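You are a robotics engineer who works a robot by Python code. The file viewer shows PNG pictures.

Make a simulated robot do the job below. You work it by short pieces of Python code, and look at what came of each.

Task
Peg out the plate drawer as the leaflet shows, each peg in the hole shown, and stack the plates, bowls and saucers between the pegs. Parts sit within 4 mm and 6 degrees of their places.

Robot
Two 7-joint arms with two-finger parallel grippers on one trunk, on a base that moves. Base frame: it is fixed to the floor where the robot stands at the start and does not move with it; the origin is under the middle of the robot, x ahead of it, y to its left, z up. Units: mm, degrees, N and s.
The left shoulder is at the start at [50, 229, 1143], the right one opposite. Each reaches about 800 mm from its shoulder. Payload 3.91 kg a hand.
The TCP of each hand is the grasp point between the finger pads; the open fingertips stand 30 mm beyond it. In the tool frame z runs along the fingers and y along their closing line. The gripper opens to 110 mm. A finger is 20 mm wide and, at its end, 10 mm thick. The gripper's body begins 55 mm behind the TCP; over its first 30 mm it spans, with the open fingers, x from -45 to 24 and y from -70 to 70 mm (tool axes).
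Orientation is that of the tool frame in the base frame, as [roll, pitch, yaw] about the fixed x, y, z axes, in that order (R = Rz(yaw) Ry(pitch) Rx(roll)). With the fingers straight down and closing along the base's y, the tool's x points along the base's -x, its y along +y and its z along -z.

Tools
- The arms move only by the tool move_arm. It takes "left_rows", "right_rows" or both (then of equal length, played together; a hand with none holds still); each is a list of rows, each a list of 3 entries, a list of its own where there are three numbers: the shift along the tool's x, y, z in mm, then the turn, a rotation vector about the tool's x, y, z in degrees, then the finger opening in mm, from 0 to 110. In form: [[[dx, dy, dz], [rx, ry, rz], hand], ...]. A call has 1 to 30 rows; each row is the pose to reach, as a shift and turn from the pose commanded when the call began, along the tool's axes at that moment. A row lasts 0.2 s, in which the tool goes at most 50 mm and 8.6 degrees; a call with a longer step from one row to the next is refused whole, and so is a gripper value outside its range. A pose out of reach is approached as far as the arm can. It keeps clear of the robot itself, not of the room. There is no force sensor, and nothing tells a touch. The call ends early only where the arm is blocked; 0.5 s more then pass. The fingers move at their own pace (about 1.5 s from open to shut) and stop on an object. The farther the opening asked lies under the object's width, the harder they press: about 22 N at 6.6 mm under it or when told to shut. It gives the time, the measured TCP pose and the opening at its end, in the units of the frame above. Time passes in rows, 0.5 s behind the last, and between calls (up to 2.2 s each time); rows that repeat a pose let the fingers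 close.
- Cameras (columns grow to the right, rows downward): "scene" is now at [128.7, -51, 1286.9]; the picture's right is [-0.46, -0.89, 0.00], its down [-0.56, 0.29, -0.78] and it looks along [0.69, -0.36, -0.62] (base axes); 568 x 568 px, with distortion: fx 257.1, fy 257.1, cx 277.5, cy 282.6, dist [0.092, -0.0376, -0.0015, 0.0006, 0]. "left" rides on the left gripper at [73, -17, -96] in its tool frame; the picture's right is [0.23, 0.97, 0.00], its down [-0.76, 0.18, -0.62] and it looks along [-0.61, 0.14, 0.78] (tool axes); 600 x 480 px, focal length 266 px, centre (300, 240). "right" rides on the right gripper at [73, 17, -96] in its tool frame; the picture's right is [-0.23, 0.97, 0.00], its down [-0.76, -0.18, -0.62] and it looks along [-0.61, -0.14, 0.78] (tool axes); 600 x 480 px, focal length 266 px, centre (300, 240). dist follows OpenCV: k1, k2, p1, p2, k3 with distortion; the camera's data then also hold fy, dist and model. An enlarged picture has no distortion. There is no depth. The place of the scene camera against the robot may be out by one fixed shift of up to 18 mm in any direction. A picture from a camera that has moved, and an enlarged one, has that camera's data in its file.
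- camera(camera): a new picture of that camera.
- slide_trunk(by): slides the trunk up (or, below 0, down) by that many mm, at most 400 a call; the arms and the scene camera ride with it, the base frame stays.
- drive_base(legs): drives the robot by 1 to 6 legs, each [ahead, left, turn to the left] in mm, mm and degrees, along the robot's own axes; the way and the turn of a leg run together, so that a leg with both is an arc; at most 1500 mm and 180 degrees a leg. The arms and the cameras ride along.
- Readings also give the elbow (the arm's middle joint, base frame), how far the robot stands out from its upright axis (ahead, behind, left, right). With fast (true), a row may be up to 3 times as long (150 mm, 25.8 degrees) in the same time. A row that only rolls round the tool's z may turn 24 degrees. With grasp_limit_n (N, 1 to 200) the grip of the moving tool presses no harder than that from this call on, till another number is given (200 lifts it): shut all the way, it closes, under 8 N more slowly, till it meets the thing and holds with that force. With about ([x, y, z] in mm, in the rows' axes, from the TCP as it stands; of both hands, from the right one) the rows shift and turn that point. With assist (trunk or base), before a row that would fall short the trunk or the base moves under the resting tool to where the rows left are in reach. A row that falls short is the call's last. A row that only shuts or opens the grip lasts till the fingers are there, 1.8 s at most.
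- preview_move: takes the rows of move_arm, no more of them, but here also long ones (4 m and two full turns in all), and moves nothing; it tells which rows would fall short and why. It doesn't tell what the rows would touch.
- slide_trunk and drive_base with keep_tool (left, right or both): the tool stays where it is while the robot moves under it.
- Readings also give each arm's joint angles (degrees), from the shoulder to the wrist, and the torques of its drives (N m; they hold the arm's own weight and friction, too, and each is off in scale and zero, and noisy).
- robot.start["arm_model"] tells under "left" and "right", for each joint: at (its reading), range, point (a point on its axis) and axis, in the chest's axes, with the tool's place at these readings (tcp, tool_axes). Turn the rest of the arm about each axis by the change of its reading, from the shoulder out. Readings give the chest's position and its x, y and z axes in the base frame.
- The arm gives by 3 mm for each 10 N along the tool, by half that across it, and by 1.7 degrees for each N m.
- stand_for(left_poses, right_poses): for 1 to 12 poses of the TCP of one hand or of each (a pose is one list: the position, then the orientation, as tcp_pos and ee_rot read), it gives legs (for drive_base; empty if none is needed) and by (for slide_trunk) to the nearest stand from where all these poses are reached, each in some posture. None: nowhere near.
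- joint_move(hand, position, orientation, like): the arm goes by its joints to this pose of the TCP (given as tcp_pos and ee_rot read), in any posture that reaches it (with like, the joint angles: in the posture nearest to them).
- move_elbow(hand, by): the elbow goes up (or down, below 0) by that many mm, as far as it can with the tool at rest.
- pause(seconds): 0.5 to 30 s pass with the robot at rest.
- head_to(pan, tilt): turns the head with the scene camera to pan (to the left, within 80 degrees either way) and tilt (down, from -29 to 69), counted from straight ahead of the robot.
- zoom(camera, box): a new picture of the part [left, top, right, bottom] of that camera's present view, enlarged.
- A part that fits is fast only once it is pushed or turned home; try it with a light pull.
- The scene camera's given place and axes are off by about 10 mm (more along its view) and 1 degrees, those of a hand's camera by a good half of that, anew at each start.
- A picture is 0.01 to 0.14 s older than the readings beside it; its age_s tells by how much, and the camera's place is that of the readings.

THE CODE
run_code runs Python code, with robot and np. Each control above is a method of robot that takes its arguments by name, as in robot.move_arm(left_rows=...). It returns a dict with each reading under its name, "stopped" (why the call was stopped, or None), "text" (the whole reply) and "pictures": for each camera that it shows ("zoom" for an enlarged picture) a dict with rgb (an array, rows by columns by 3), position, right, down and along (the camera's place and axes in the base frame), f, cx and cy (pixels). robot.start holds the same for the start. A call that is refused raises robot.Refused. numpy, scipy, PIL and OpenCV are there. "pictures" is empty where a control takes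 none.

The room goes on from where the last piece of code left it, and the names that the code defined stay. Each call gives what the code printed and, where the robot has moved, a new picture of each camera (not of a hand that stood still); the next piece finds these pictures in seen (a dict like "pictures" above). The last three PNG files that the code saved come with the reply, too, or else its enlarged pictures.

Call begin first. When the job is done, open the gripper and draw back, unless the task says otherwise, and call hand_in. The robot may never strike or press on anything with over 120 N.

Request:
begin()

```text
The code runs in /workdir/runs/start0.
time: 0.0
left_tcp_pos: [350.0, -42.5, 1088.2]
left_ee_rot: [-179.9, 0.0, 180.0]
left_grip_width: 110.2
left_joint angles: [107.5, 8.4, -82.9, 98.9, -71.3, 96.5, -87.3]
left_joint torques: [13.61, 1.51, 6.38, -1.3, 0.03, -0.19, -0.02]
left_elbow: [345.2, 254.5, 1238.4]
right_tcp_pos: [274.7, -365.9, 1097.7]
right_ee_rot: [-180.0, 0.0, 180.0]
right_grip_width: 109.9
right_joint angles: [42.0, 89.5, -9.3, 128.9, -68.3, 115.2, -136.0]
right_joint torques: [3.86, 6.48, 3.72, -2.03, 0.0, 0.16, -0.04]
right_elbow: [68.2, -536.9, 1150.4]
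trunk travel left (down, up): [-363.0, 140.0]
robot x, y, heading: [-2.6, -0.5, 0.0]
stands out: [411.0, 295.0, 304.0, 601.0]
chest position: [-0.2, -0.8, 1142.4]
chest axes: [[1.0, 0.0, 0.0], [0.0, 1.0, 0.0], [0.0, 0.0, 1.0]]
head pan, tilt: [-27.2, 38.7]
at 0 s; pictures: scene, right, left
```

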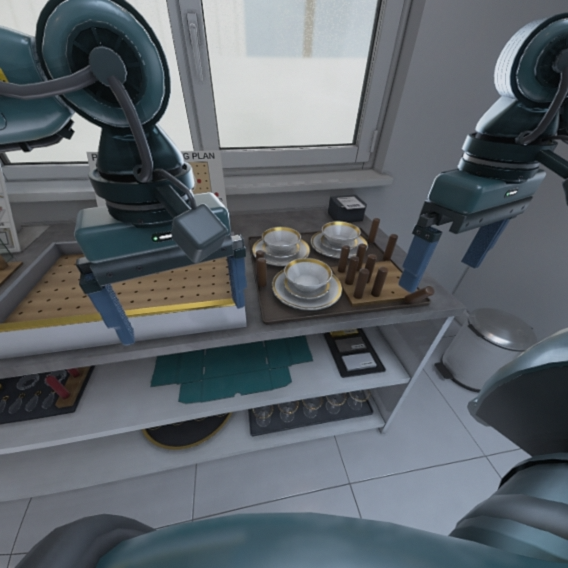

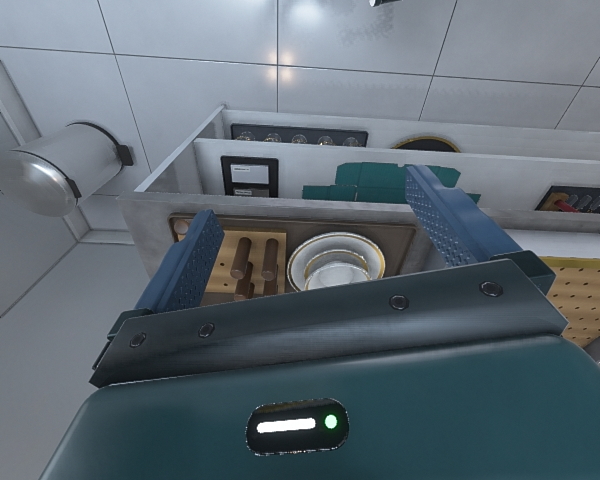

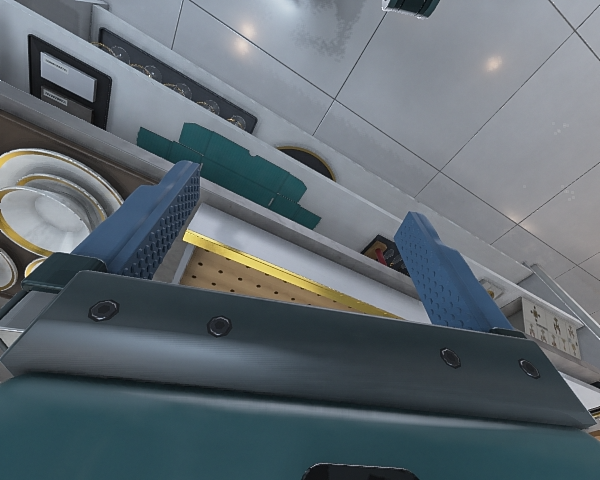

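```python
import json
print(robot.start.keys())
for k,v in robot.start.items():
    if k not in ('pictures','text'): print(k, v)
for k,p in robot.start['pictures'].items():
    print(k,{a:b for a,b in p.items() if a!='rgb'})
r=robot.zoom(camera='scene',box=[240,170,450,380])
print(r['text'])
print({a:b for a,b in r['pictures']['zoom'].items() if a!='rgb'})
```

```text
dict_keys(['stopped', 'text', 'time', 'left_tcp_pos', 'left_ee_rot', 'left_grip_width', 'left_joint angles', 'left_joint torques', 'left_elbow', 'right_tcp_pos', 'right_ee_rot', 'right_grip_width', 'right_joint angles', 'right_joint torques', 'right_elbow', 'trunk travel left (down, up)', 'robot x, y, heading', 'stands out', 'chest position', 'chest axes', 'head pan, tilt', 'pictures', 'arm_model'])
stopped None
time 0.0
left_tcp_pos [350.0, -42.5, 1088.2]
left_ee_rot [-179.9, 0.0, 180.0]
left_grip_width 110.2
left_joint angles [107.5, 8.4, -82.9, 98.9, -71.3, 96.5, -87.3]
left_joint torques [13.61, 1.51, 6.38, -1.3, 0.03, -0.19, -0.02]
left_elbow [345.2, 254.5, 1238.4]
right_tcp_pos [274.7, -365.9, 1097.7]
right_ee_rot [-180.0, 0.0, 180.0]
right_grip_width 109.9
right_joint angles [42.0, 89.5, -9.3, 128.9, -68.3, 115.2, -136.0]
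right_joint torques [3.86, 6.48, 3.72, -2.03, 0.0, 0.16, -0.04]
right_elbow [68.2, -536.9, 1150.4]
trunk travel left (down, up) [-363.0, 140.0]
robot x, y, heading [-2.6, -0.5, 0.0]
stands out [411.0, 295.0, 304.0, 601.0]
chest position [-0.2, -0.8, 1142.4]
chest axes [[1.0, 0.0, 0.0], [0.0, 1.0, 0.0], [0.0, 0.0, 1.0]]
head pan, tilt [-27.2, 38.7]
arm_model {'left': {'at': [107.47, 8.4, -82.89, 98.88, -71.3, 96.53, -87.35], 'range': [[-66.0, 170.0], [-23.0, 147.0], [-147.0, 147.0], [2.0, 144.0], [-164.0, 164.0], [-115.0, 115.0], [-172.0, 172.0]], 'point': [[50.0, 164.6, 0.0], [50.0, 229.0, 0.0], [137.8, 242.6, 27.6], [344.6, 254.6, 95.3], [359.1, 159.2, 112.6], [349.8, -43.2, 135.8], [349.8, -43.2, 80.8]], 'axis': [[0.0, -1.0, 0.0], [-0.3002, 0.0, 0.9539], [-0.9437, -0.146, -0.297], [0.3151, -0.1225, -0.9411], [0.0458, 0.9924, -0.1138], [0.9989, -0.0461, -0.0001], [0.0001, 0.0001, 1.0]], 'slides': [False, False, False, False, False, False, False], 'tcp': [349.8, -43.3, -54.2], 'tool_axes': [[-1.0, -0.0002, 0.0001], [-0.0002, 1.0, -0.0001], [-0.0001, -0.0001, -1.0]]}, 'right': {'at': [42.01, 89.51, -9.25, 128.85, -68.3, 115.16, -136.01], 'range': [[-66.0, 170.0], [-23.0, 147.0], [-147.0, 147.0], [2.0, 144.0], [-164.0, 164.0], [-115.0, 115.0], [-172.0, 172.0]], 'point': [[50.0, -164.6, 0.0], [50.0, -229.0, 0.0], [50.5, -322.0, -0.6], [68.6, -539.0, 8.8], [141.8, -494.2, 56.4], [274.6, -366.0, 143.1], [274.6, -366.0, 88.1]], 'axis': [[0.0, -1.0, 0.0], [-0.743, 0.0, -0.6693], [0.0058, -1.0, -0.0064], [-0.5411, -0.0085, 0.8409], [0.6513, 0.6284, 0.4254], [-0.6944, 0.7196, 0.0001], [0.0001, 0.0002, -1.0]], 'slides': [False, False, False, False, False, False, False], 'tcp': [274.7, -366.0, -46.9], 'tool_axes': [[-1.0, 0.0002, -0.0001], [0.0002, 1.0, 0.0002], [0.0001, 0.0002, -1.0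]]}}
scene {'position': array([ 128.7,  -51. , 1286.9]), 'right': array([-0.4568, -0.8896,  0.    ]), 'down': array([-0.556 ,  0.2855, -0.7806]), 'along': array([ 0.6944, -0.3566, -0.625 ]), 'f': 257.1, 'cx': 277.5, 'cy': 282.6, 'fy': 257.1, 'dist': array([ 0.092 , -0.0376, -0.0015,  0.0006,  0.    ]), 'model': 'radial', 'age_s': 0.032}
right {'position': array([ 200.7, -350.5, 1190.4]), 'right': array([2.277e-01, 9.737e-01, 5.000e-04]), 'down': array([ 0.762 , -0.1786,  0.6224]), 'along': array([ 0.6061, -0.1412, -0.7827]), 'f': 265.9, 'cx': 300.0, 'cy': 240.0, 'age_s': 0.019}
left {'position': array([ 278.4,  -59.4, 1183.4]), 'right': array([-2.278e-01,  9.737e-01, -2.000e-04]), 'down': array([0.7616, 0.1784, 0.623 ]), 'along': array([ 0.6067,  0.1417, -0.7822]), 'f': 265.9, 'cx': 300.0, 'cy': 240.0, 'age_s': 0.028}
2.75 times; it has an f, cx and cy of its own
{'position': array([ 128.7,  -51. , 1286.9]), 'right': array([-0.4568, -0.8896,  0.    ]), 'down': array([-0.556 ,  0.2855, -0.7806]), 'along': array([ 0.6944, -0.3566, -0.625 ]), 'f': 706.3, 'cx': 106.0, 'cy': 303.4, 'age_s': 0.032}
at 0 s; pictures: 002_zoom.png
```

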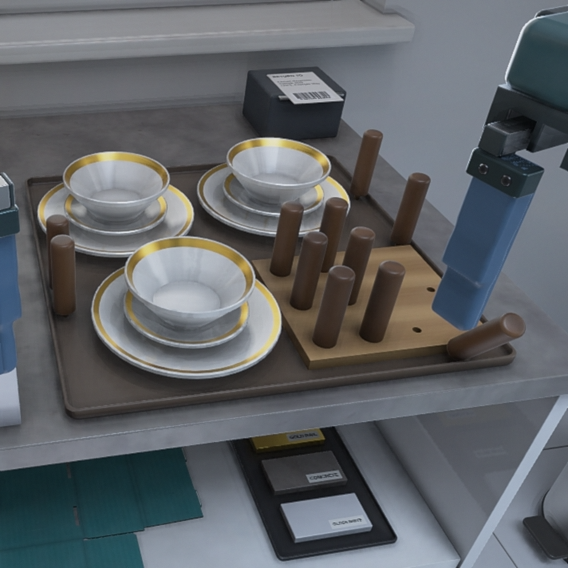

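```python
import numpy as np, cv2
from scipy.spatial.transform import Rotation as Rot
from PIL import Image, ImageDraw
np.set_printoptions(precision=1, suppress=True)
S={'last':robot.start}
def upd(r):
    if 'left_tcp_pos' in r: S['last']=r
    return r
def pose(h):
    r=S['last']; return np.array(r[h+'_tcp_pos'],float), Rot.from_euler('xyz',r[h+'_ee_rot'],degrees=True)
GR={'left':110,'right':110}
def Rdown(yaw=0):  # fingers down, yaw about base z (0: closing along base y)
    return Rot.from_euler('z',yaw,degrees=True)*Rot.from_euler('xyz',[180,0,180],degrees=True)
def mkrows(h,wps,step=40,astep=7.5,p0=None,R0=None):
    # wps: list of (pos,Rot or None,grip or None)
    if p0 is None: p0,R0=pose(h)
    rows=[];pp,Rp,g=p0,R0,GR[h]
    for wp in wps:
        p,R,gg=wp[:3]
        st=wp[3] if len(wp)>3 else step
        p=pp if p is None else np.array(p,float); R=Rp if R is None else R
        if gg is not None: g=gg
        rv=(Rp.inv()*R).as_rotvec()
        n=max(1,int(np.ceil(np.linalg.norm(p-pp)/st)),int(np.ceil(np.degrees(np.linalg.norm(rv))/astep)))
        for i in range(1,n+1):
            t=i/n; pi=pp+(p-pp)*t; Ri=Rp*Rot.from_rotvec(rv*t)
            rows.append([R0.inv().apply(pi-p0).tolist(),(R0.inv()*Ri).as_rotvec(degrees=True).tolist(),float(g)])
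        pp,Rp=p,R
    return rows,g
def st(h=None):
    r=S['last']
    for hh in ([h] if h else ['left','right']):
        print(hh,r[hh+'_tcp_pos'],r[hh+'_ee_rot'],'w',r[hh+'_grip_width'],'q',r[hh+'_joint angles'],'elb',r[hh+'_elbow'])
    print('t',r['time'],'base',r['robot x, y, heading'],'chest',r['chest position'],'stopped',r['stopped'])
rows,g=mkrows('left',[([330,260,1130],Rdown(0),None)])
print(robot.preview_move(left_rows=rows)['text'])
r=upd(robot.move_arm(left_rows=rows)); print(r['text'])
r=upd(robot.head_to(pan=0,tilt=35))
```

```text
every row is in reach
time: 2.1
left_tcp_pos: [331.0, 258.8, 1133.7]
left_ee_rot: [-179.8, 0.0, 179.9]
left_grip_width: 110.2
left_joint angles: [110.6, 63.7, -75.9, 121.1, -63.7, 112.0, -116.2]
left_joint torques: [9.77, -2.62, 4.5, -1.92, -0.04, -0.09, 0.03]
left_elbow: [196.3, 498.8, 1203.3]
right_tcp_pos: [274.7, -366.0, 1097.7]
right_ee_rot: [-180.0, 0.0, 180.0]
right_grip_width: 109.9
right_joint angles: [41.8, 89.8, -9.3, 128.9, -68.3, 114.8, -136.2]
right_joint torques: [4.01, 6.16, 3.82, -2.03, -0.04, 0.23, 0.03]
right_elbow: [68.0, -536.8, 1151.8]
left joints allow a turn about the tool's z of: [50.0, -300.0]
trunk travel left (down, up): [-363.0, 140.0]
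robot x, y, heading: [-2.6, -0.5, 0.0]
stands out: [376.0, 295.0, 563.0, 601.0]
chest position: [-0.1, -0.9, 1142.8]
chest axes: [[1.0, -0.0001, -0.0001], [0.0001, 1.0, 0.0002], [0.0001, -0.0002, 1.0]]
head pan, tilt: [-27.2, 38.7]
at 3 s; pictures: scene, left
```

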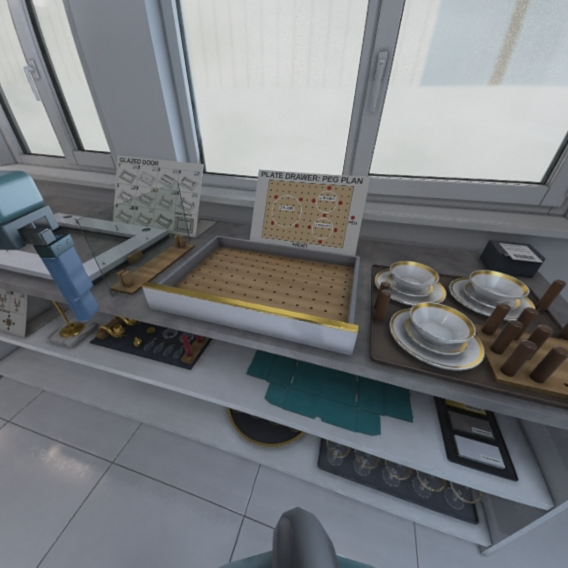

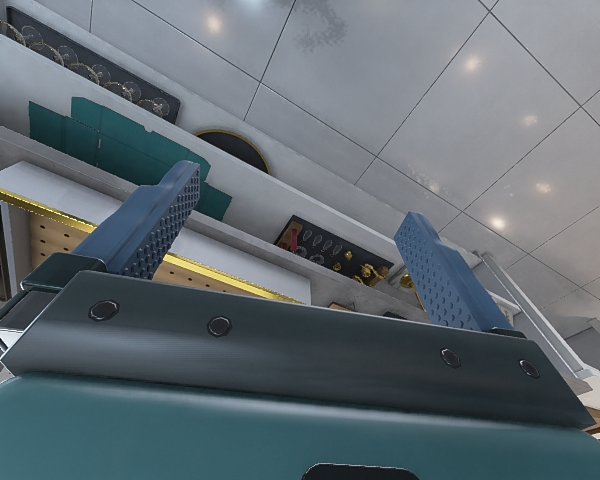

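```python
def zoom(cam,box,name=None,scale=1):
    r=robot.zoom(camera=cam,box=[int(b) for b in box]); p=r['pictures']['zoom']
    if name: 
        im=Image.fromarray(p['rgb']); 
        if scale!=1: im=im.resize((int(im.width*scale),int(im.height*scale)),Image.LANCZOS)
        im.save(name)
    return p
def info(p): print({a:(np.round(b,4).tolist() if isinstance(b,np.ndarray) else b) for a,b in p.items() if a!='rgb'})
zl=zoom('scene',[250,155,370,275],'a.png',2); info(zl)
zd=zoom('scene',[135,165,375,405],'b.png',2); info(zd)
```

```text
{'position': [144.5, -0.1, 1294.7], 'right': [-0.0008, -1.0, 0.0], 'down': [-0.5734, 0.0005, -0.8193], 'along': [0.8193, -0.0007, -0.5734], 'f': 1229.2, 'cx': 131.0, 'cy': 600.1, 'age_s': 0.017}
{'position': [144.5, -0.1, 1294.7], 'right': [-0.0008, -1.0, 0.0], 'down': [-0.5734, 0.0005, -0.8193], 'along': [0.8193, -0.0007, -0.5734], 'f': 619.5, 'cx': 335.8, 'cy': 277.8, 'age_s': 0.017}
at 3 s; pictures: a.png, b.png
```

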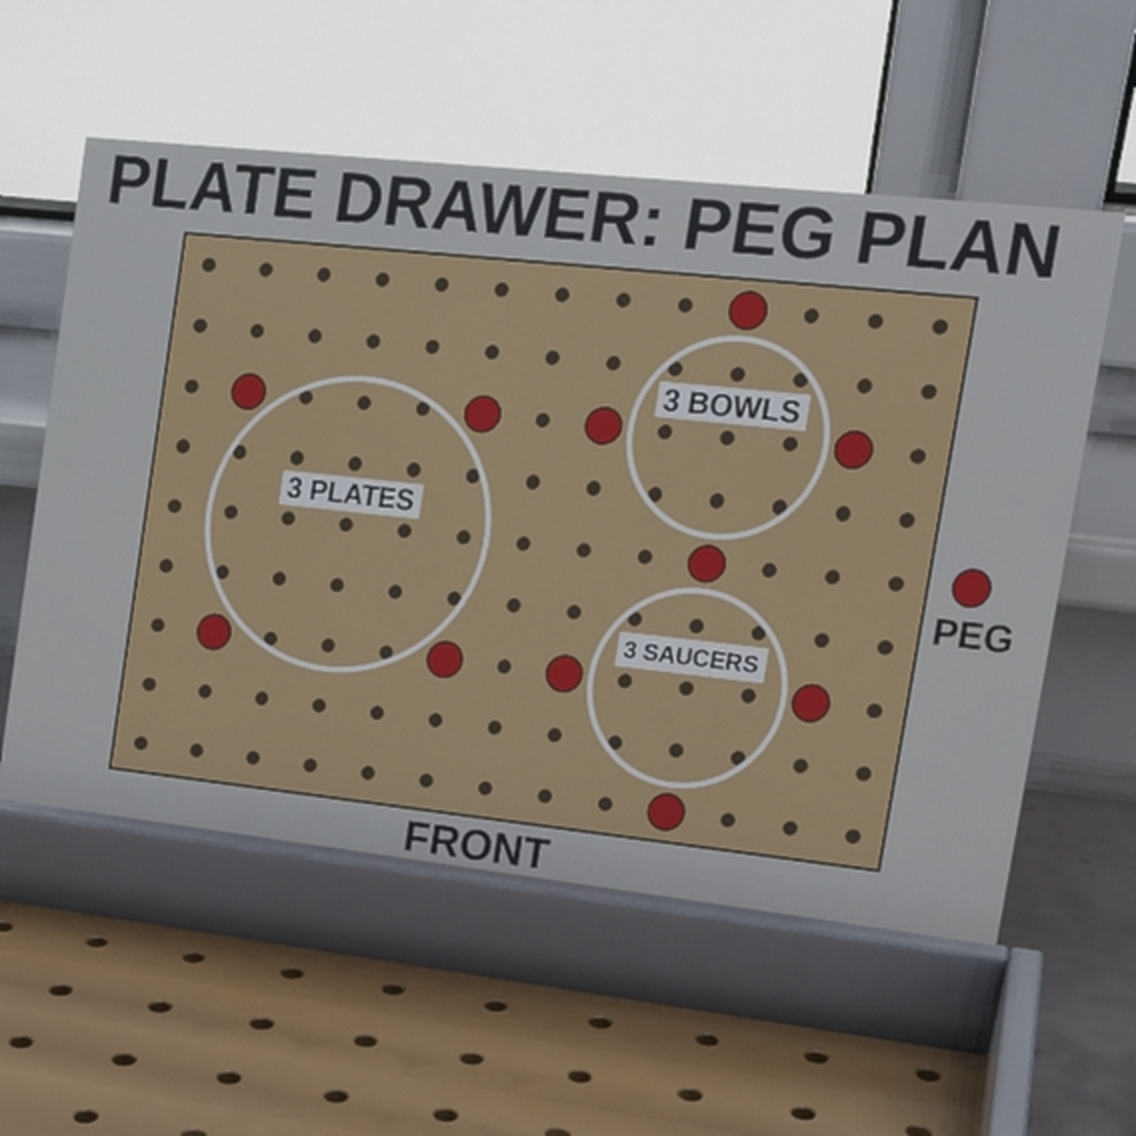

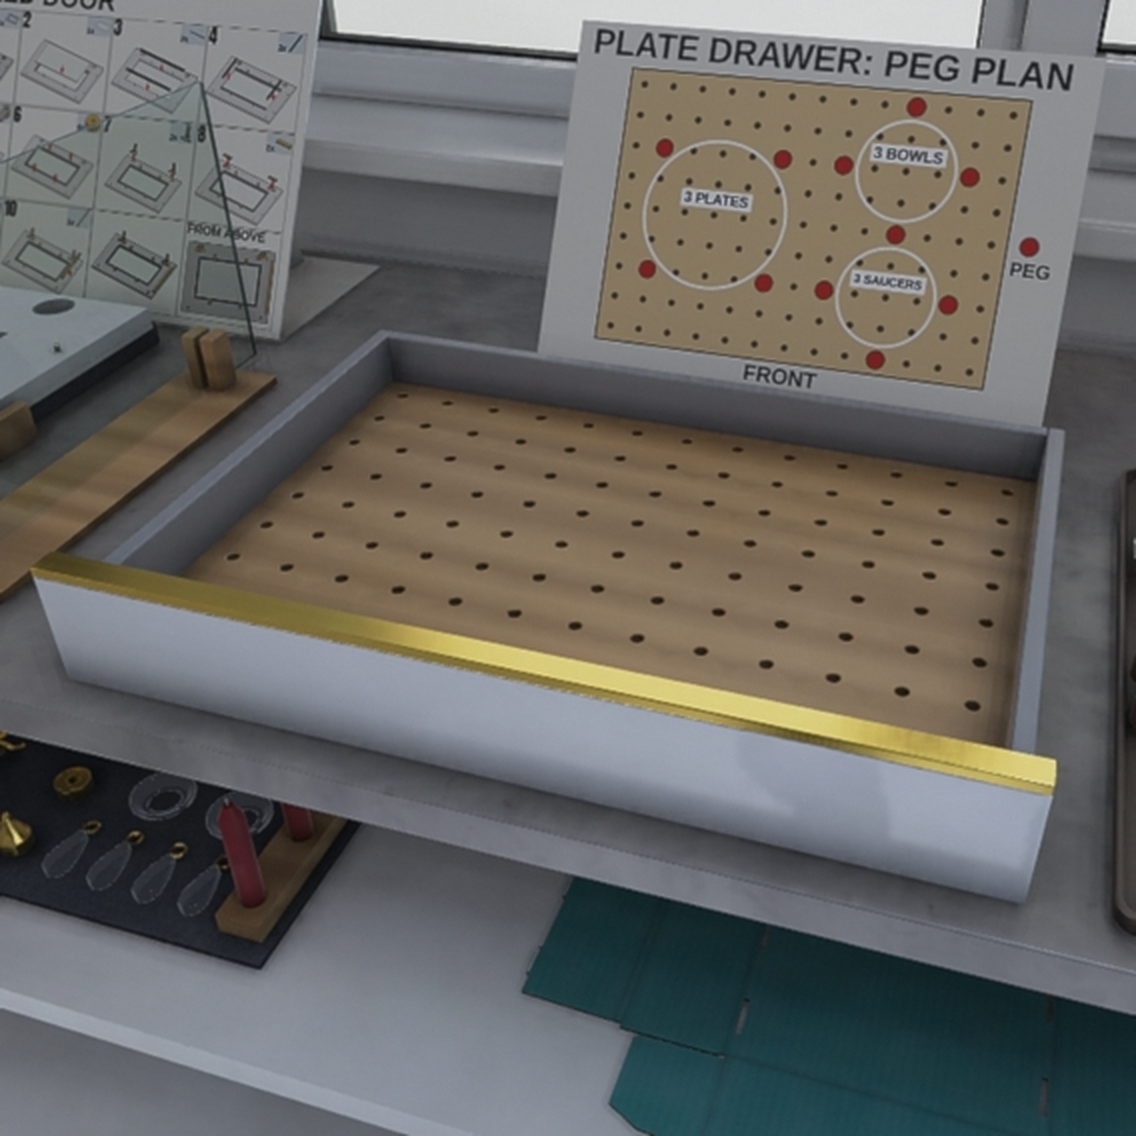

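```python
V={}
V['d0']=zd
r=upd(robot.head_to(pan=-35,tilt=42))
p=robot.camera(camera='scene')['pictures']['scene']; V['s1']=p; info(p)
V['t0']=zoom('scene',[190,150,400,360],'a.png',2); info(V['t0'])
r=upd(robot.slide_trunk(by=135)); st()
V['t1']=zoom('scene',[190,190,400,400],'b.png',2); info(V['t1'])
```

```text
{'position': [118.0, -62.0, 1281.1], 'right': [-0.5731, -0.8195, 0.0], 'down': [-0.5479, 0.3832, -0.7436], 'along': [0.6093, -0.4262, -0.6686], 'f': 257.1, 'cx': 277.5, 'cy': 282.6, 'fy': 257.1, 'dist': [0.092, -0.0376, -0.0015, 0.0006, 0.0], 'model': 'radial', 'age_s': 0.027}
{'position': [118.0, -62.0, 1281.1], 'right': [-0.5731, -0.8195, 0.0], 'down': [-0.5479, 0.3832, -0.7436], 'along': [0.6093, -0.4262, -0.6686], 'f': 706.8, 'cx': 237.9, 'cy': 356.3, 'age_s': 0.027}
left [330.1, 257.6, 1266.7] [-179.9, -0.1, -179.9] w 110.2 q [112.2, 63.8, -77.9, 121.3, -63.5, 111.3, -116.3] elb [191.5, 501.9, 1340.4]
right [274.3, -366.0, 1231.2] [-180.0, 0.0, 180.0] w 109.9 q [49.9, 89.8, -17.3, 128.9, -68.3, 114.9, -136.1] elb [67.5, -539.2, 1286.5]
t 7.0 base [-2.6, -0.5, 0.0] chest [-0.6, 1.2, 1278.0] stopped None
{'position': [118.1, -62.1, 1415.5], 'right': [-0.5732, -0.8194, 0.0], 'down': [-0.548, 0.3833, -0.7435], 'along': [0.6092, -0.4262, -0.6687], 'f': 705.7, 'cx': 237.9, 'cy': 250.7, 'age_s': 0.047}
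at 7 s; pictures: scene, right, left, a.png, b.png
```

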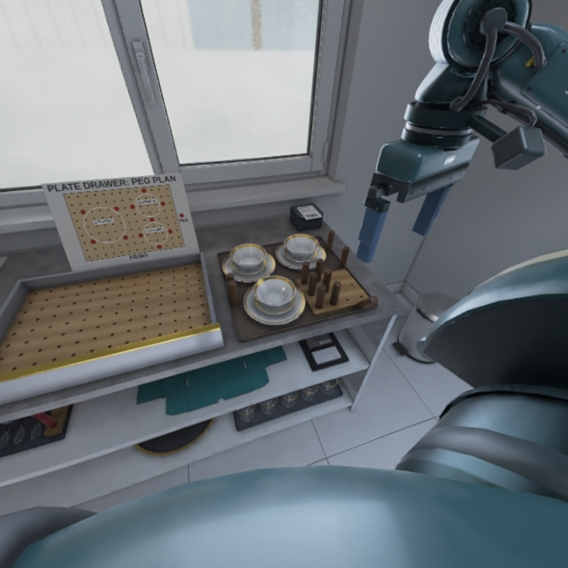

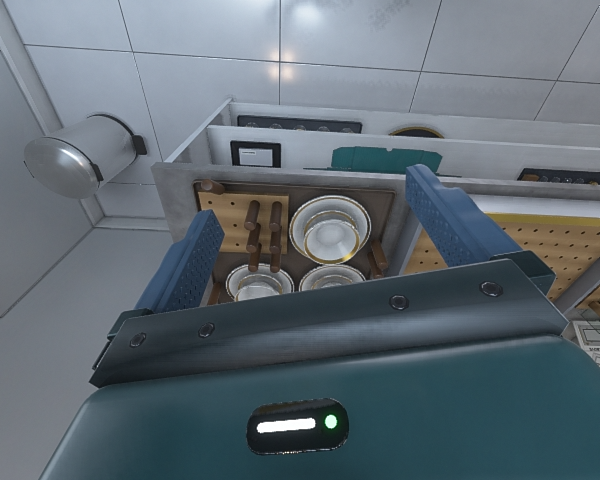

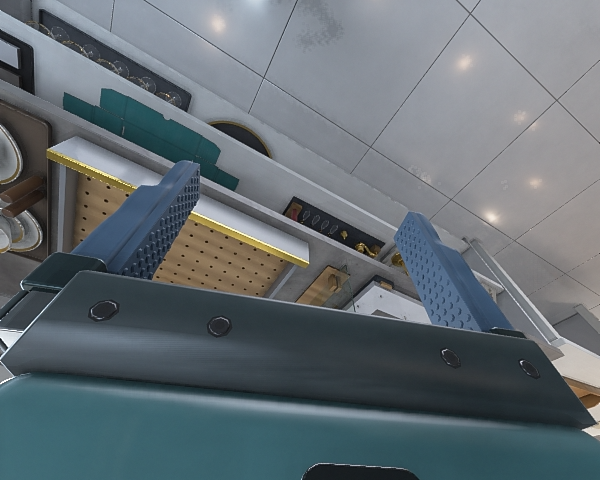

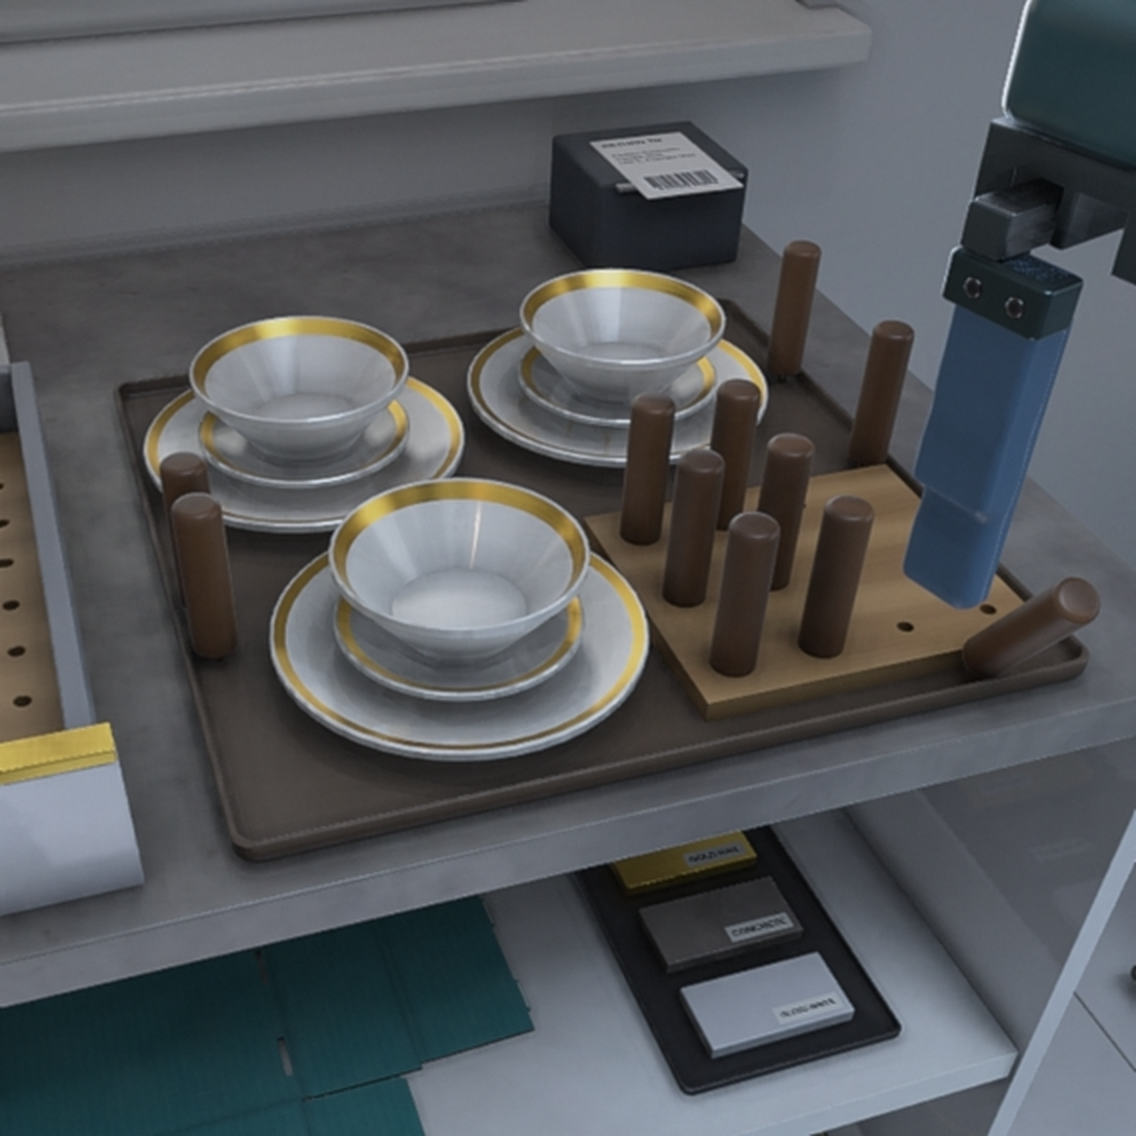

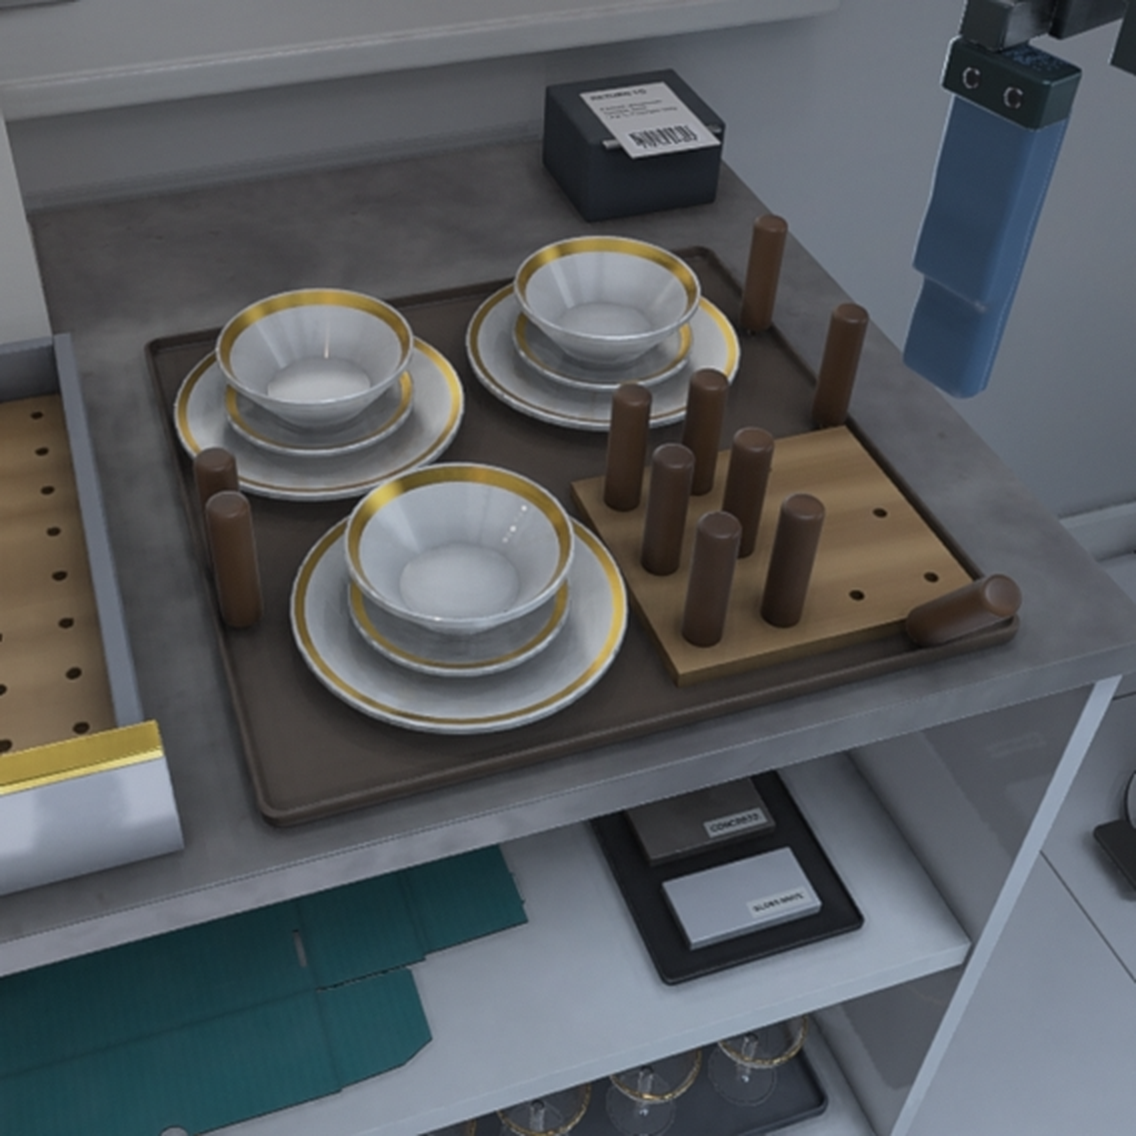

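```python
def ray(p,uv,s=1):
    u,v=uv
    if s!=1: u=(u+0.5)/s-0.5; v=(v+0.5)/s-0.5
    x=(u-p['cx'])/p['f']; y=(v-p['cy'])/p.get('fy',p['f'])
    if 'dist' in p:
        x,y=cv2.undistortPoints(np.array([[[x,y]]],float),np.eye(3),np.array(p['dist'],float))[0,0]
    d=p['along']+x*p['right']+y*p['down']
    return np.array(p['position'],float),d/np.linalg.norm(d)
def tri(rays):
    A=np.zeros((3,3));b=np.zeros(3)
    for o,d in rays:
        M=np.eye(3)-np.outer(d,d);A+=M;b+=M@o
    X=np.linalg.solve(A,b)
    return X,[round(float(np.linalg.norm(np.cross(X-o,d))),1) for o,d in rays]
def onz(p,uv,z,s=1):
    o,d=ray(p,uv,s); return o+d*(z-o[2])/d[2]
def proj(p,X):
    X=np.atleast_2d(X)-p['position']; z=X@p['along']; x=X@p['right']/z; y=X@p['down']/z
    if 'dist' in p:
        k1,k2,p1,p2,k3=p['dist']; r2=x*x+y*y; f=1+k1*r2+k2*r2*r2+k3*r2**3
        x,y=x*f+2*p1*x*y+p2*(r2+2*x*x), y*f+p1*(r2+2*y*y)+2*p2*x*y
    return np.stack([p['cx']+p['f']*x,p['cy']+p.get('fy',p['f'])*y],1)
pairs={'bh1':((905,627),(857,595)),'bh2':((988,609),(931,577)),'blkFL':((706,703),(678,672)),'blkBL':((584,518),(572,481)),'blkBR':((884,464),(845,426)),
'pA':((653,404),(631,393)),'pB':((737,390),(708,378)),'pC':((700,459),(672,455)),'pD':((789,446),(752,439)),'pE':((755,525),(718,524)),'pF':((848,509),(802,507)),
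'L1':((197,506),(228,504)),'L2':((183,464),(215,460)),'R1':((802,249),(770,224)),'R2':((893,329),(850,314)),'lean':((1078,599),(1001,594)),
'trayFL':((245,850),(275,816)),'drFR':((107,725),(156,721)),'drFRb':((143,883),(183,848)),'drBR':((26,363),(70,334))}
for k,(a,b) in pairs.items():
    print(k,*tri([ray(V['t0'],a,2),ray(V['t1'],b,2)]))
```

```text
bh1 [ 465.  -578.2  820. ] [0.3, 0.3]
bh2 [ 449.1 -623.6  821.9] [0.4, 0.4]
blkFL [ 480.7 -453.5  818.8] [0.4, 0.4]
blkBL [ 644.9 -506.5  816.3] [0.4, 0.4]
blkBR [ 580.4 -686.8  821.1] [0.1, 0.1]
pA [ 614.2 -523.1  899.7] [0.8, 0.8]
pB [ 599.3 -570.5  899.6] [0.3, 0.3]
pC [ 551.2 -499.7  906. ] [0.6, 0.6]
pD [ 539.5 -550.2  901.6] [0.5, 0.5]
pE [ 494.6 -483.4  904.8] [0.8, 0.8]
pF [ 479.6 -530.   904.1] [0.4, 0.4]
L1 [ 660.5 -277.9  903.1] [0.5, 0.5]
L2 [ 696.4 -288.5  904.2] [0.4, 0.4]
R1 [ 705.5 -723.5  901.9] [0.6, 0.6]
R2 [ 593.4 -684.5  904.8] [0.2, 0.2]
lean [ 381.3 -578.9  890.6] [0.6, 0.6]
trayFL [ 530.8 -224.3  810.7] [0.3, 0.3]
drFR [ 560.3 -184.4  885.5] [0.1, 0.1]
drFRb [ 542.8 -178.4  806.8] [0.5, 0.5]
drBR [ 914.2 -285.5  865.2] [0.3, 0.3]
at 7 s; pictures: none, as the robot has not moved
```

```python
from scipy.optimize import least_squares
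def fitcircle(obs,x0):
    # obs: list of (pic, [uv...], scale); horizontal circle x,y,z,r
    def res(x):
        out=[]
        for p,uvs,s in obs:
            for uv in uvs:
                X=onz(p,uv,x[2],s); out.append(np.hypot(X[0]-x[0],X[1]-x[1])-x[3])
        return out
    r=least_squares(res,x0); return r.x,np.std(r.fun)
print('bowl front',fitcircle([(V['t0'],[(329,556),(592,556),(460,478),(460,629)],2),(V['t1'],[(345,545),(574,545),(460,463),(460,629)],2)],[550,-360,860,55]))
print('plate front',fitcircle([(V['t0'],[(270,635),(650,635),(460,757)],2),(V['t1'],[(291,605),(628,605),(460,732)],2)],[550,-360,825,80]))
print('saucer front',fitcircle([(V['t0'],[(335,625),(584,622),(460,699)],2),(V['t1'],[(349,595),(571,595),(460,675)],2)],[550,-360,835,55]))
for uv in [(402,396),(1007,492),(233,557),(972,706)]:
    print(onz(V['d0'],uv,820,2))
r=upd(robot.head_to(pan=0,tilt=45))
V['d1']=zoom('scene',[150,150,390,390],'a.png',2)
```

```text
bowl front (array([ 578.9, -374.3,  886.7,   63.1]), np.float64(1.412259384066006))
plate front (array([ 584.8, -377.7,  833.8,   96.1]), np.float64(0.5238703866495367))
saucer front (array([ 587.3, -379.4,  837.6,   63.3]), np.float64(0.3157733717341274))
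[1051.8  220.5  820. ]
[ 903.2 -242.4  820. ]
[822.  292.4 820. ]
[ 673.7 -171.4  820. ]
at 8 s; pictures: scene, a.png
```

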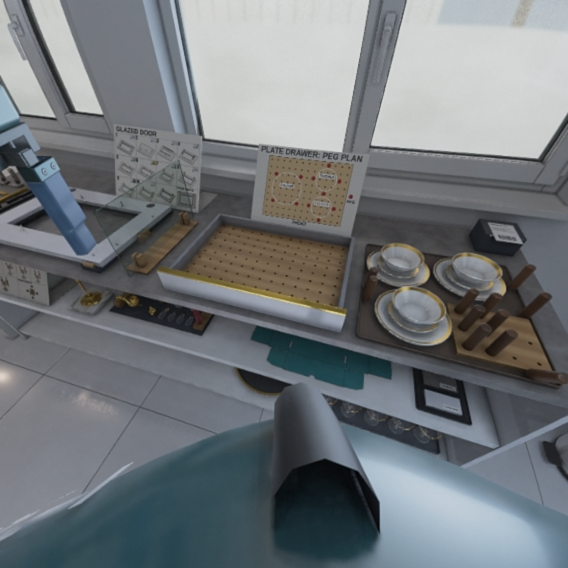

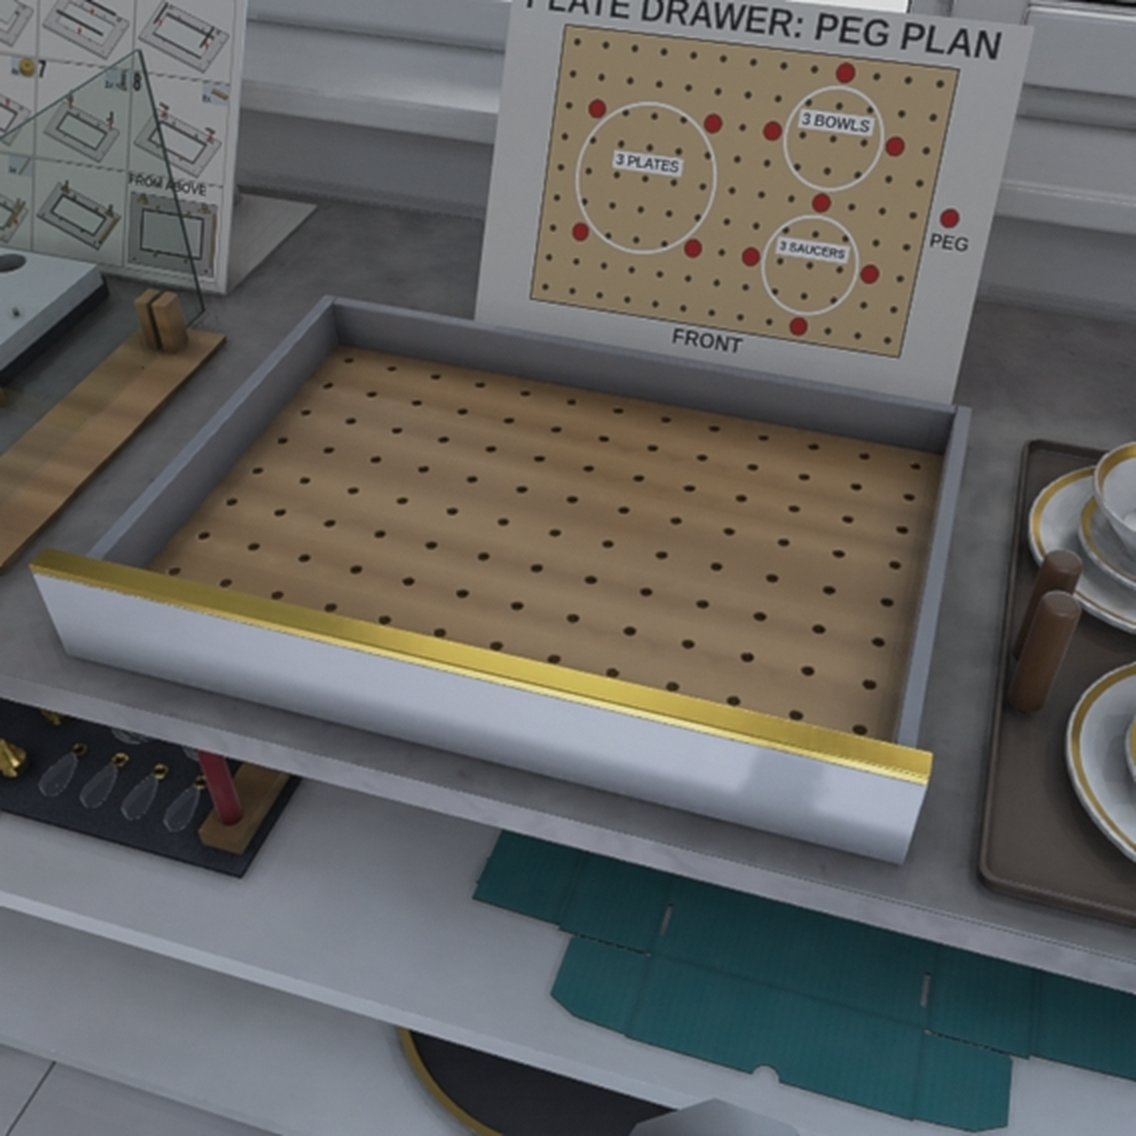

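```python
def Rp(yaw=0,pitch=0,roll=0):
    # fingers down, then pitched so fingertips point forward by 'pitch' (about closing axis), roll about tool x
    return Rdown(yaw)*Rot.from_euler('y',-pitch,degrees=True)*Rot.from_euler('x',roll,degrees=True)
print(Rp(0,30).apply([0,0,1]))
def go(h,wps,step=40,astep=7.5,check=True,**kw):
    rows,g=mkrows(h,wps,step,astep)
    assert len(rows)<=30,len(rows)
    if check:
        t=robot.preview_move(**{h+'_rows':rows})['text']
        if 'every row is in reach' not in t:
            print('PREVIEW',t); raise RuntimeError('reach')
    r=upd(robot.move_arm(**{h+'_rows':rows},**kw)); GR[h]=g
    if r['stopped']: print('STOPPED',r['stopped'])
    return r
go('left',[([380,200,1150],Rp(0,-25),None)]); st('left')
```

```text
[ 0.5  0.  -0.9]
left [381.5, 201.3, 1150.3] [179.7, -25.2, 179.9] w 110.2 q [98.2, 45.9, -92.4, 101.9, -62.4, 106.0, -120.6] elb [281.1, 437.5, 1306.6]
t 9.7 base [-2.6, -0.5, 0.0] chest [-1.0, 1.3, 1277.6] stopped None
at 10 s; pictures: scene, left
```

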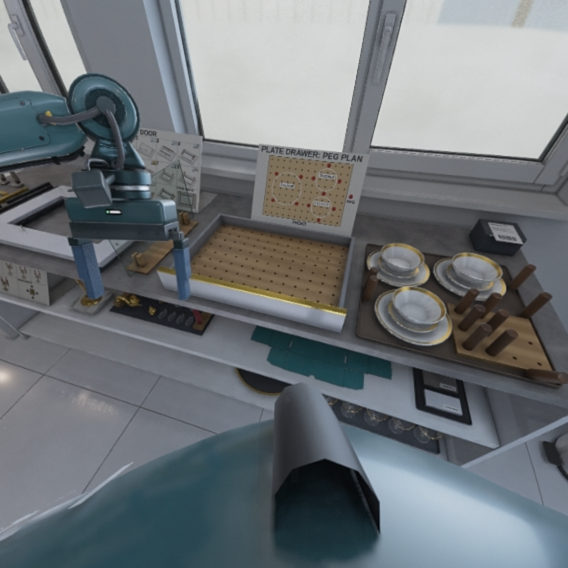

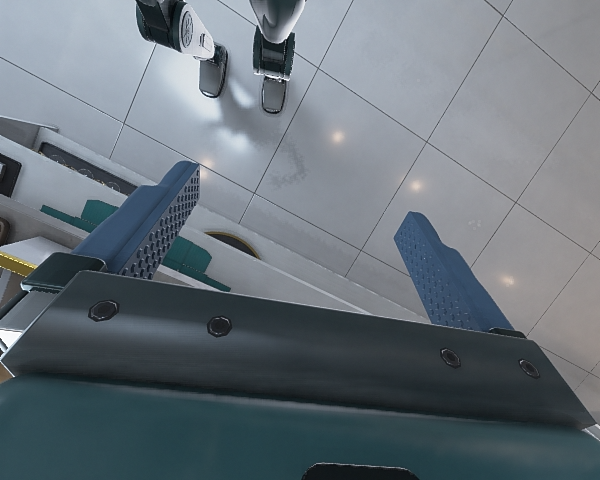

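```python
V['k0']=seen['left']
print(onz(V['k0'],(272,113),20),onz(V['k0'],(210,97),20))
go('left',[([330,330,1150],Rp(50,-45),None)]); st('left'); print(S['last']['stands out'])
```

```text
[108.2 140.4  20. ] [ 105.6 -120.7   20. ]
left [328.3, 329.9, 1150.5] [-179.6, -44.8, -130.1] w 110.2 q [94.4, 79.0, -93.8, 101.4, -45.5, 102.2, -102.4] elb [129.1, 528.3, 1285.0]
t 11.8 base [-2.6, -0.5, 0.0] chest [-0.7, 1.2, 1278.0] stopped None
[467.0, 295.0, 588.0, 601.0]
at 12 s; pictures: scene, left
```

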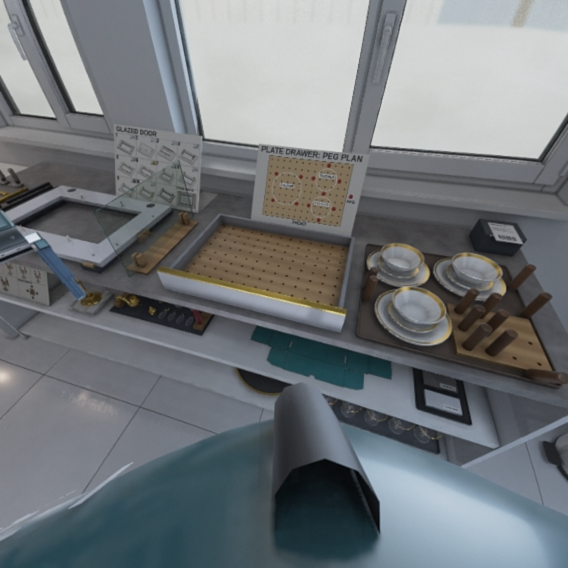

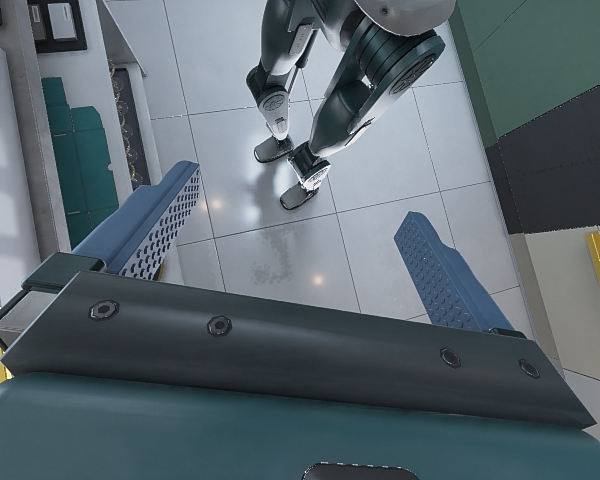

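```python
V['k1']=seen['left']
print('knees',tri([ray(V['k0'],(273,72)),ray(V['k1'],(290,160))]),tri([ray(V['k0'],(150,35)),ray(V['k1'],(247,82))]))
go('left',[([280,300,1230],Rp(0,0),None)])
r=upd(robot.drive_base(legs=[[0,0,-17.4],[240,-50,0]])); st()
r=upd(robot.head_to(pan=-10,tilt=55))
```

```text
knees (array([161.3, 151.7, 662.3]), [1.4, 1.4]) (array([ 121.3, -131.1,  555.3]), [3.3, 3.3])
left [569.2, 79.8, 1230.0] [-179.9, -0.1, 162.0] w 110.2 q [110.9, 79.4, -78.4, 133.2, -63.9, 110.0, -121.1] elb [488.6, 348.1, 1311.5]
right [359.5, -551.9, 1230.1] [-180.0, 0.0, 162.1] w 109.9 q [50.0, 89.7, -17.3, 128.8, -68.2, 115.0, -136.1] elb [108.0, -655.4, 1287.7]
t 17.1 base [212.3, -119.1, -18.1] chest [212.0, -120.7, 1278.5] stopped None
at 18 s; pictures: scene, right, left
```

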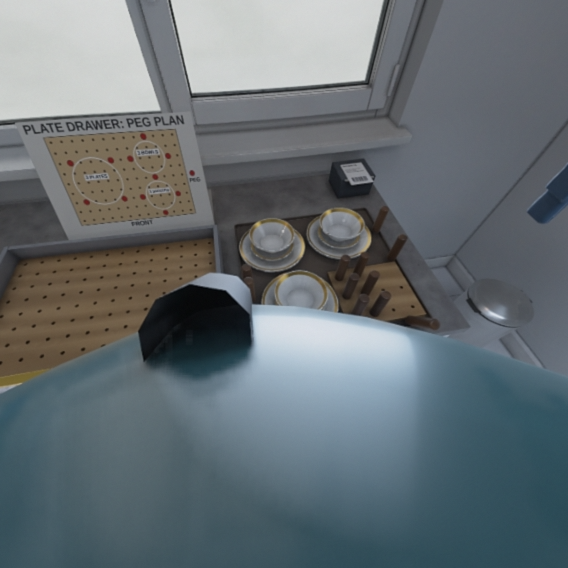

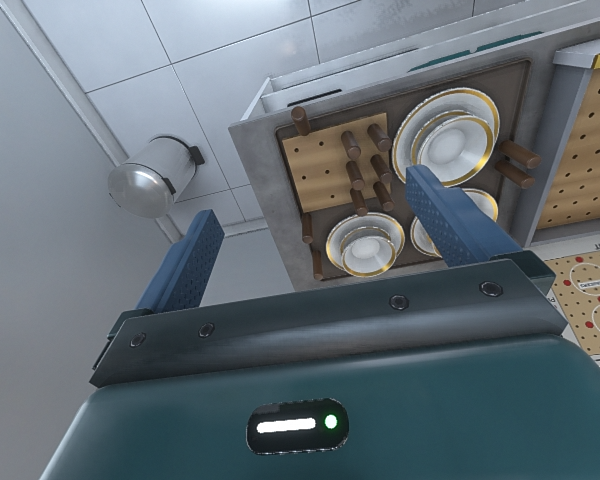

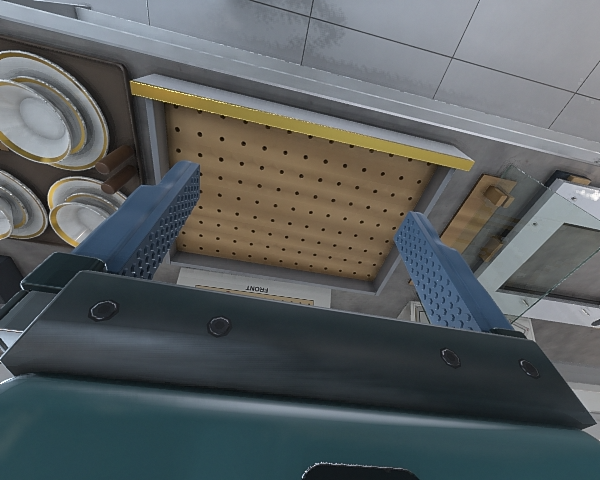

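```python
TH=-17.4
RT=Rot.from_euler('z',TH,degrees=True)
def W(u,v=None,z=None):
    a=np.array(u if v is None else [u,v,z],float); return RT.apply(a)
def T(p): return RT.inv().apply(np.array(p,float))
def RR(yaw=0,pitch=0,roll=0): return Rp(TH+yaw,pitch,roll)
def snap(h,box=None):
    r=robot.camera(camera=h) if box is None else robot.zoom(camera=h,box=[int(b) for b in box])
    p=dict(r['pictures'][h if box is None else 'zoom'])
    p['hand']=h
    if h!='scene':
        p['tcp'],p['R']=pose(h)
    return p
def rel(p):
    Ri=p['R'].inv(); return Ri.apply(p['position']-p['tcp']),np.round(Ri.apply(p['along']),4).tolist(),np.round(Ri.apply(p['right']),4).tolist()
CL=[]
r=robot.camera(camera='left'); print(r.keys(), r['text'])
for (u,v,z,yaw,pi,ro) in [(620,250,1120,0,0,0),(650,230,1050,0,10,0),(620,150,1060,30,20,0),(640,330,1060,-35,15,0),(680,250,1030,0,-5,15),(620,240,1030,-10,25,-15)]:
    try:
        go('left',[(W(u,v,z),RR(yaw,pi,ro),None)])
    except RuntimeError: continue
    upd(robot.pause(seconds=0.5))
    p=snap('left'); CL.append(p); print(T(p['tcp']),rel(p))
im=np.vstack([np.hstack([c['rgb'] for c in CL[:3]]),np.hstack([c['rgb'] for c in CL[3:6]])]) if len(CL)==6 else np.hstack([c['rgb'] for c in CL])
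Image.fromarray(im).save('a.png')
```

```text
dict_keys(['stopped', 'text', 'taken', 'pictures']) taken
[ 619.6  249.7 1119.4] (array([ 72.5, -16.5, -95.1]), [-0.607, 0.1397, 0.7823], [0.2262, 0.9741, 0.0015])
[ 649.6  230.2 1052.3] (array([ 71.8, -17.2, -95.3]), [-0.6058, 0.141, 0.783], [0.2262, 0.9741, -0.0003])
[ 622.2  151.  1059.2] (array([ 73.6, -16.2, -96.9]), [-0.606, 0.1454, 0.7821], [0.2297, 0.9732, -0.0029])
PREVIEW left hand would fall short: row 9 (row 9: joint 7 at its end (1 is at the shoulder); short by 21.0 mm and 7.0 degrees; another posture of the arm reaches the last pose; with assist the robot looks for a place from which the rows are in reach)
[ 680.1  248.8 1028.9] (array([ 72.6, -17.6, -94.4]), [-0.6081, 0.1422, 0.7811], [0.2273, 0.9739, -0.0004])
[ 618.   238.9 1028.2] (array([ 72.7, -16.4, -95. ]), [-0.6074, 0.1421, 0.7815], [0.2286, 0.9735, 0.0006])
at 28 s; pictures: scene, left
```

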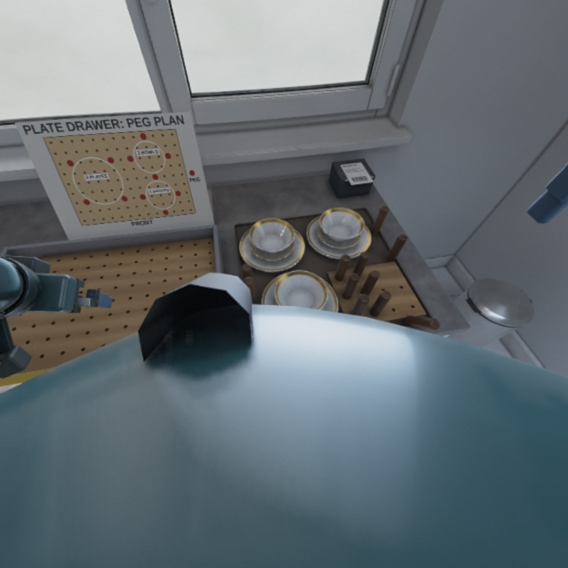

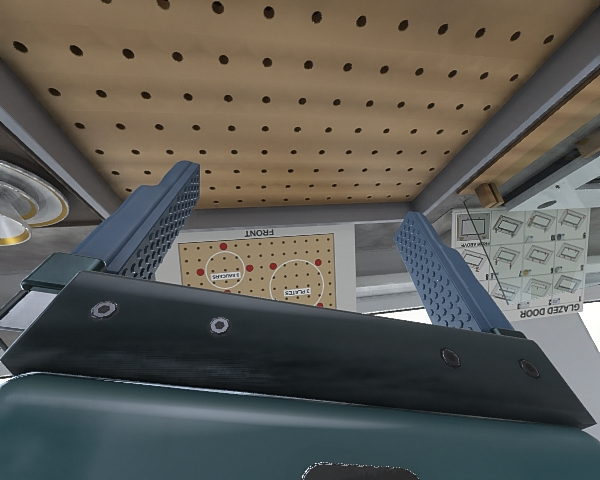

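```python
from scipy import ndimage as ndi
def holes(p,minA=4,maxA=2500,k=25):
    im=p['rgb'].astype(np.float32); g=im.mean(2)
    ker=cv2.getStructuringElement(cv2.MORPH_ELLIPSE,(k,k))
    bgc=cv2.morphologyEx(cv2.GaussianBlur(im,(0,0),0.8),cv2.MORPH_CLOSE,ker); bg=bgc.mean(2)
    d=1-g/np.maximum(bg,1)
    lab,n=ndi.label(d>0.33); out=[]
    for i,sl in enumerate(ndi.find_objects(lab)):
        m=lab[sl]==i+1; A=m.sum()
        if A<minA or A>maxA: continue
        y0,y1,x0,x1=sl[0].start-3,sl[0].stop+3,sl[1].start-3,sl[1].stop+3
        if y0<0 or x0<0 or y1>g.shape[0] or x1>g.shape[1]: continue
        mm=lab[y0:y1,x0:x1]==i+1; d1=ndi.binary_dilation(mm,iterations=1); d3=ndi.binary_dilation(mm,iterations=3); ring=d3&~ndi.binary_dilation(mm,iterations=2)
        c=im[y0:y1,x0:x1][ring]
        if np.mean((c[:,0]>c[:,2]*1.2)&(c[:,0]>c[:,1]*1.08)&(c[:,0]>60))<0.93: continue
        if c.mean(1).std()>0.15*c.mean(): continue
        if A<0.45*m.size: continue
        gg=g[y0:y1,x0:x1]; b=np.median(c.mean(1)); lo=np.percentile(gg[mm],60)
        w=np.clip((b-gg)/(b-lo),0,1)*d1
        yy,xx=np.mgrid[y0:y1,x0:x1]
        out.append([(w*xx).sum()/w.sum(),(w*yy).sum()/w.sum(),w.sum()])
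    return np.array(out).reshape(-1,3)
# grid: G=[u0,v0,z,yaw,pitch] position of hole r4,c6 in table frame
def gridpt(G,r,c):
    r=np.asarray(r,float);c=np.asarray(c,float)
    a=np.radians(G[3]); du=(4-r)*G[4]; dv=(6-c)*G[4]
    return RT.apply(np.stack([G[0]+du*np.cos(a)-dv*np.sin(a),G[1]+du*np.sin(a)+dv*np.cos(a),G[2]+0*du],-1))
for p in CL[:2]:
    H=holes(p); pts=np.array([T(onz(p,h[:2],825)) for h in H]); print(len(H)); 
    print(np.sort(pts[:,0]).round(0)[::3]); print(np.sort(pts[:,1]).round(0)[::3])
```

```text
97
[592. 593. 593. 593. 632. 632. 632. 632. 633. 672. 672. 672. 672. 711.
 711. 712. 712. 751. 751. 751. 791. 791. 791. 831. 831. 831. 870. 870.
 871. 871. 910. 911. 911.]
[ 44.  44.  84.  84. 123. 123. 162. 163. 163. 202. 202. 202. 242. 242.
 242. 281. 281. 282. 321. 321. 321. 361. 361. 361. 400. 400. 401. 440.
 440. 440. 479. 480. 519.]
104
[ 593.  593.  632.  633.  633.  633.  672.  672.  672.  672.  672.  712.
  712.  712.  712.  751.  751.  751.  751.  791.  791.  791.  791.  831.
  831.  831.  870.  870.  871.  910.  910. 1078. 1080. 1082. 1083.]
[ 46.  46.  85.  86. 125. 125. 125. 164. 164. 164. 204. 204. 204. 243.
 243. 243. 282. 283. 283. 294. 322. 322. 322. 361. 362. 362. 401. 401.
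 402. 440. 441. 480. 481. 520. 521.]
at 28 s; pictures: none, as the robot has not moved
```

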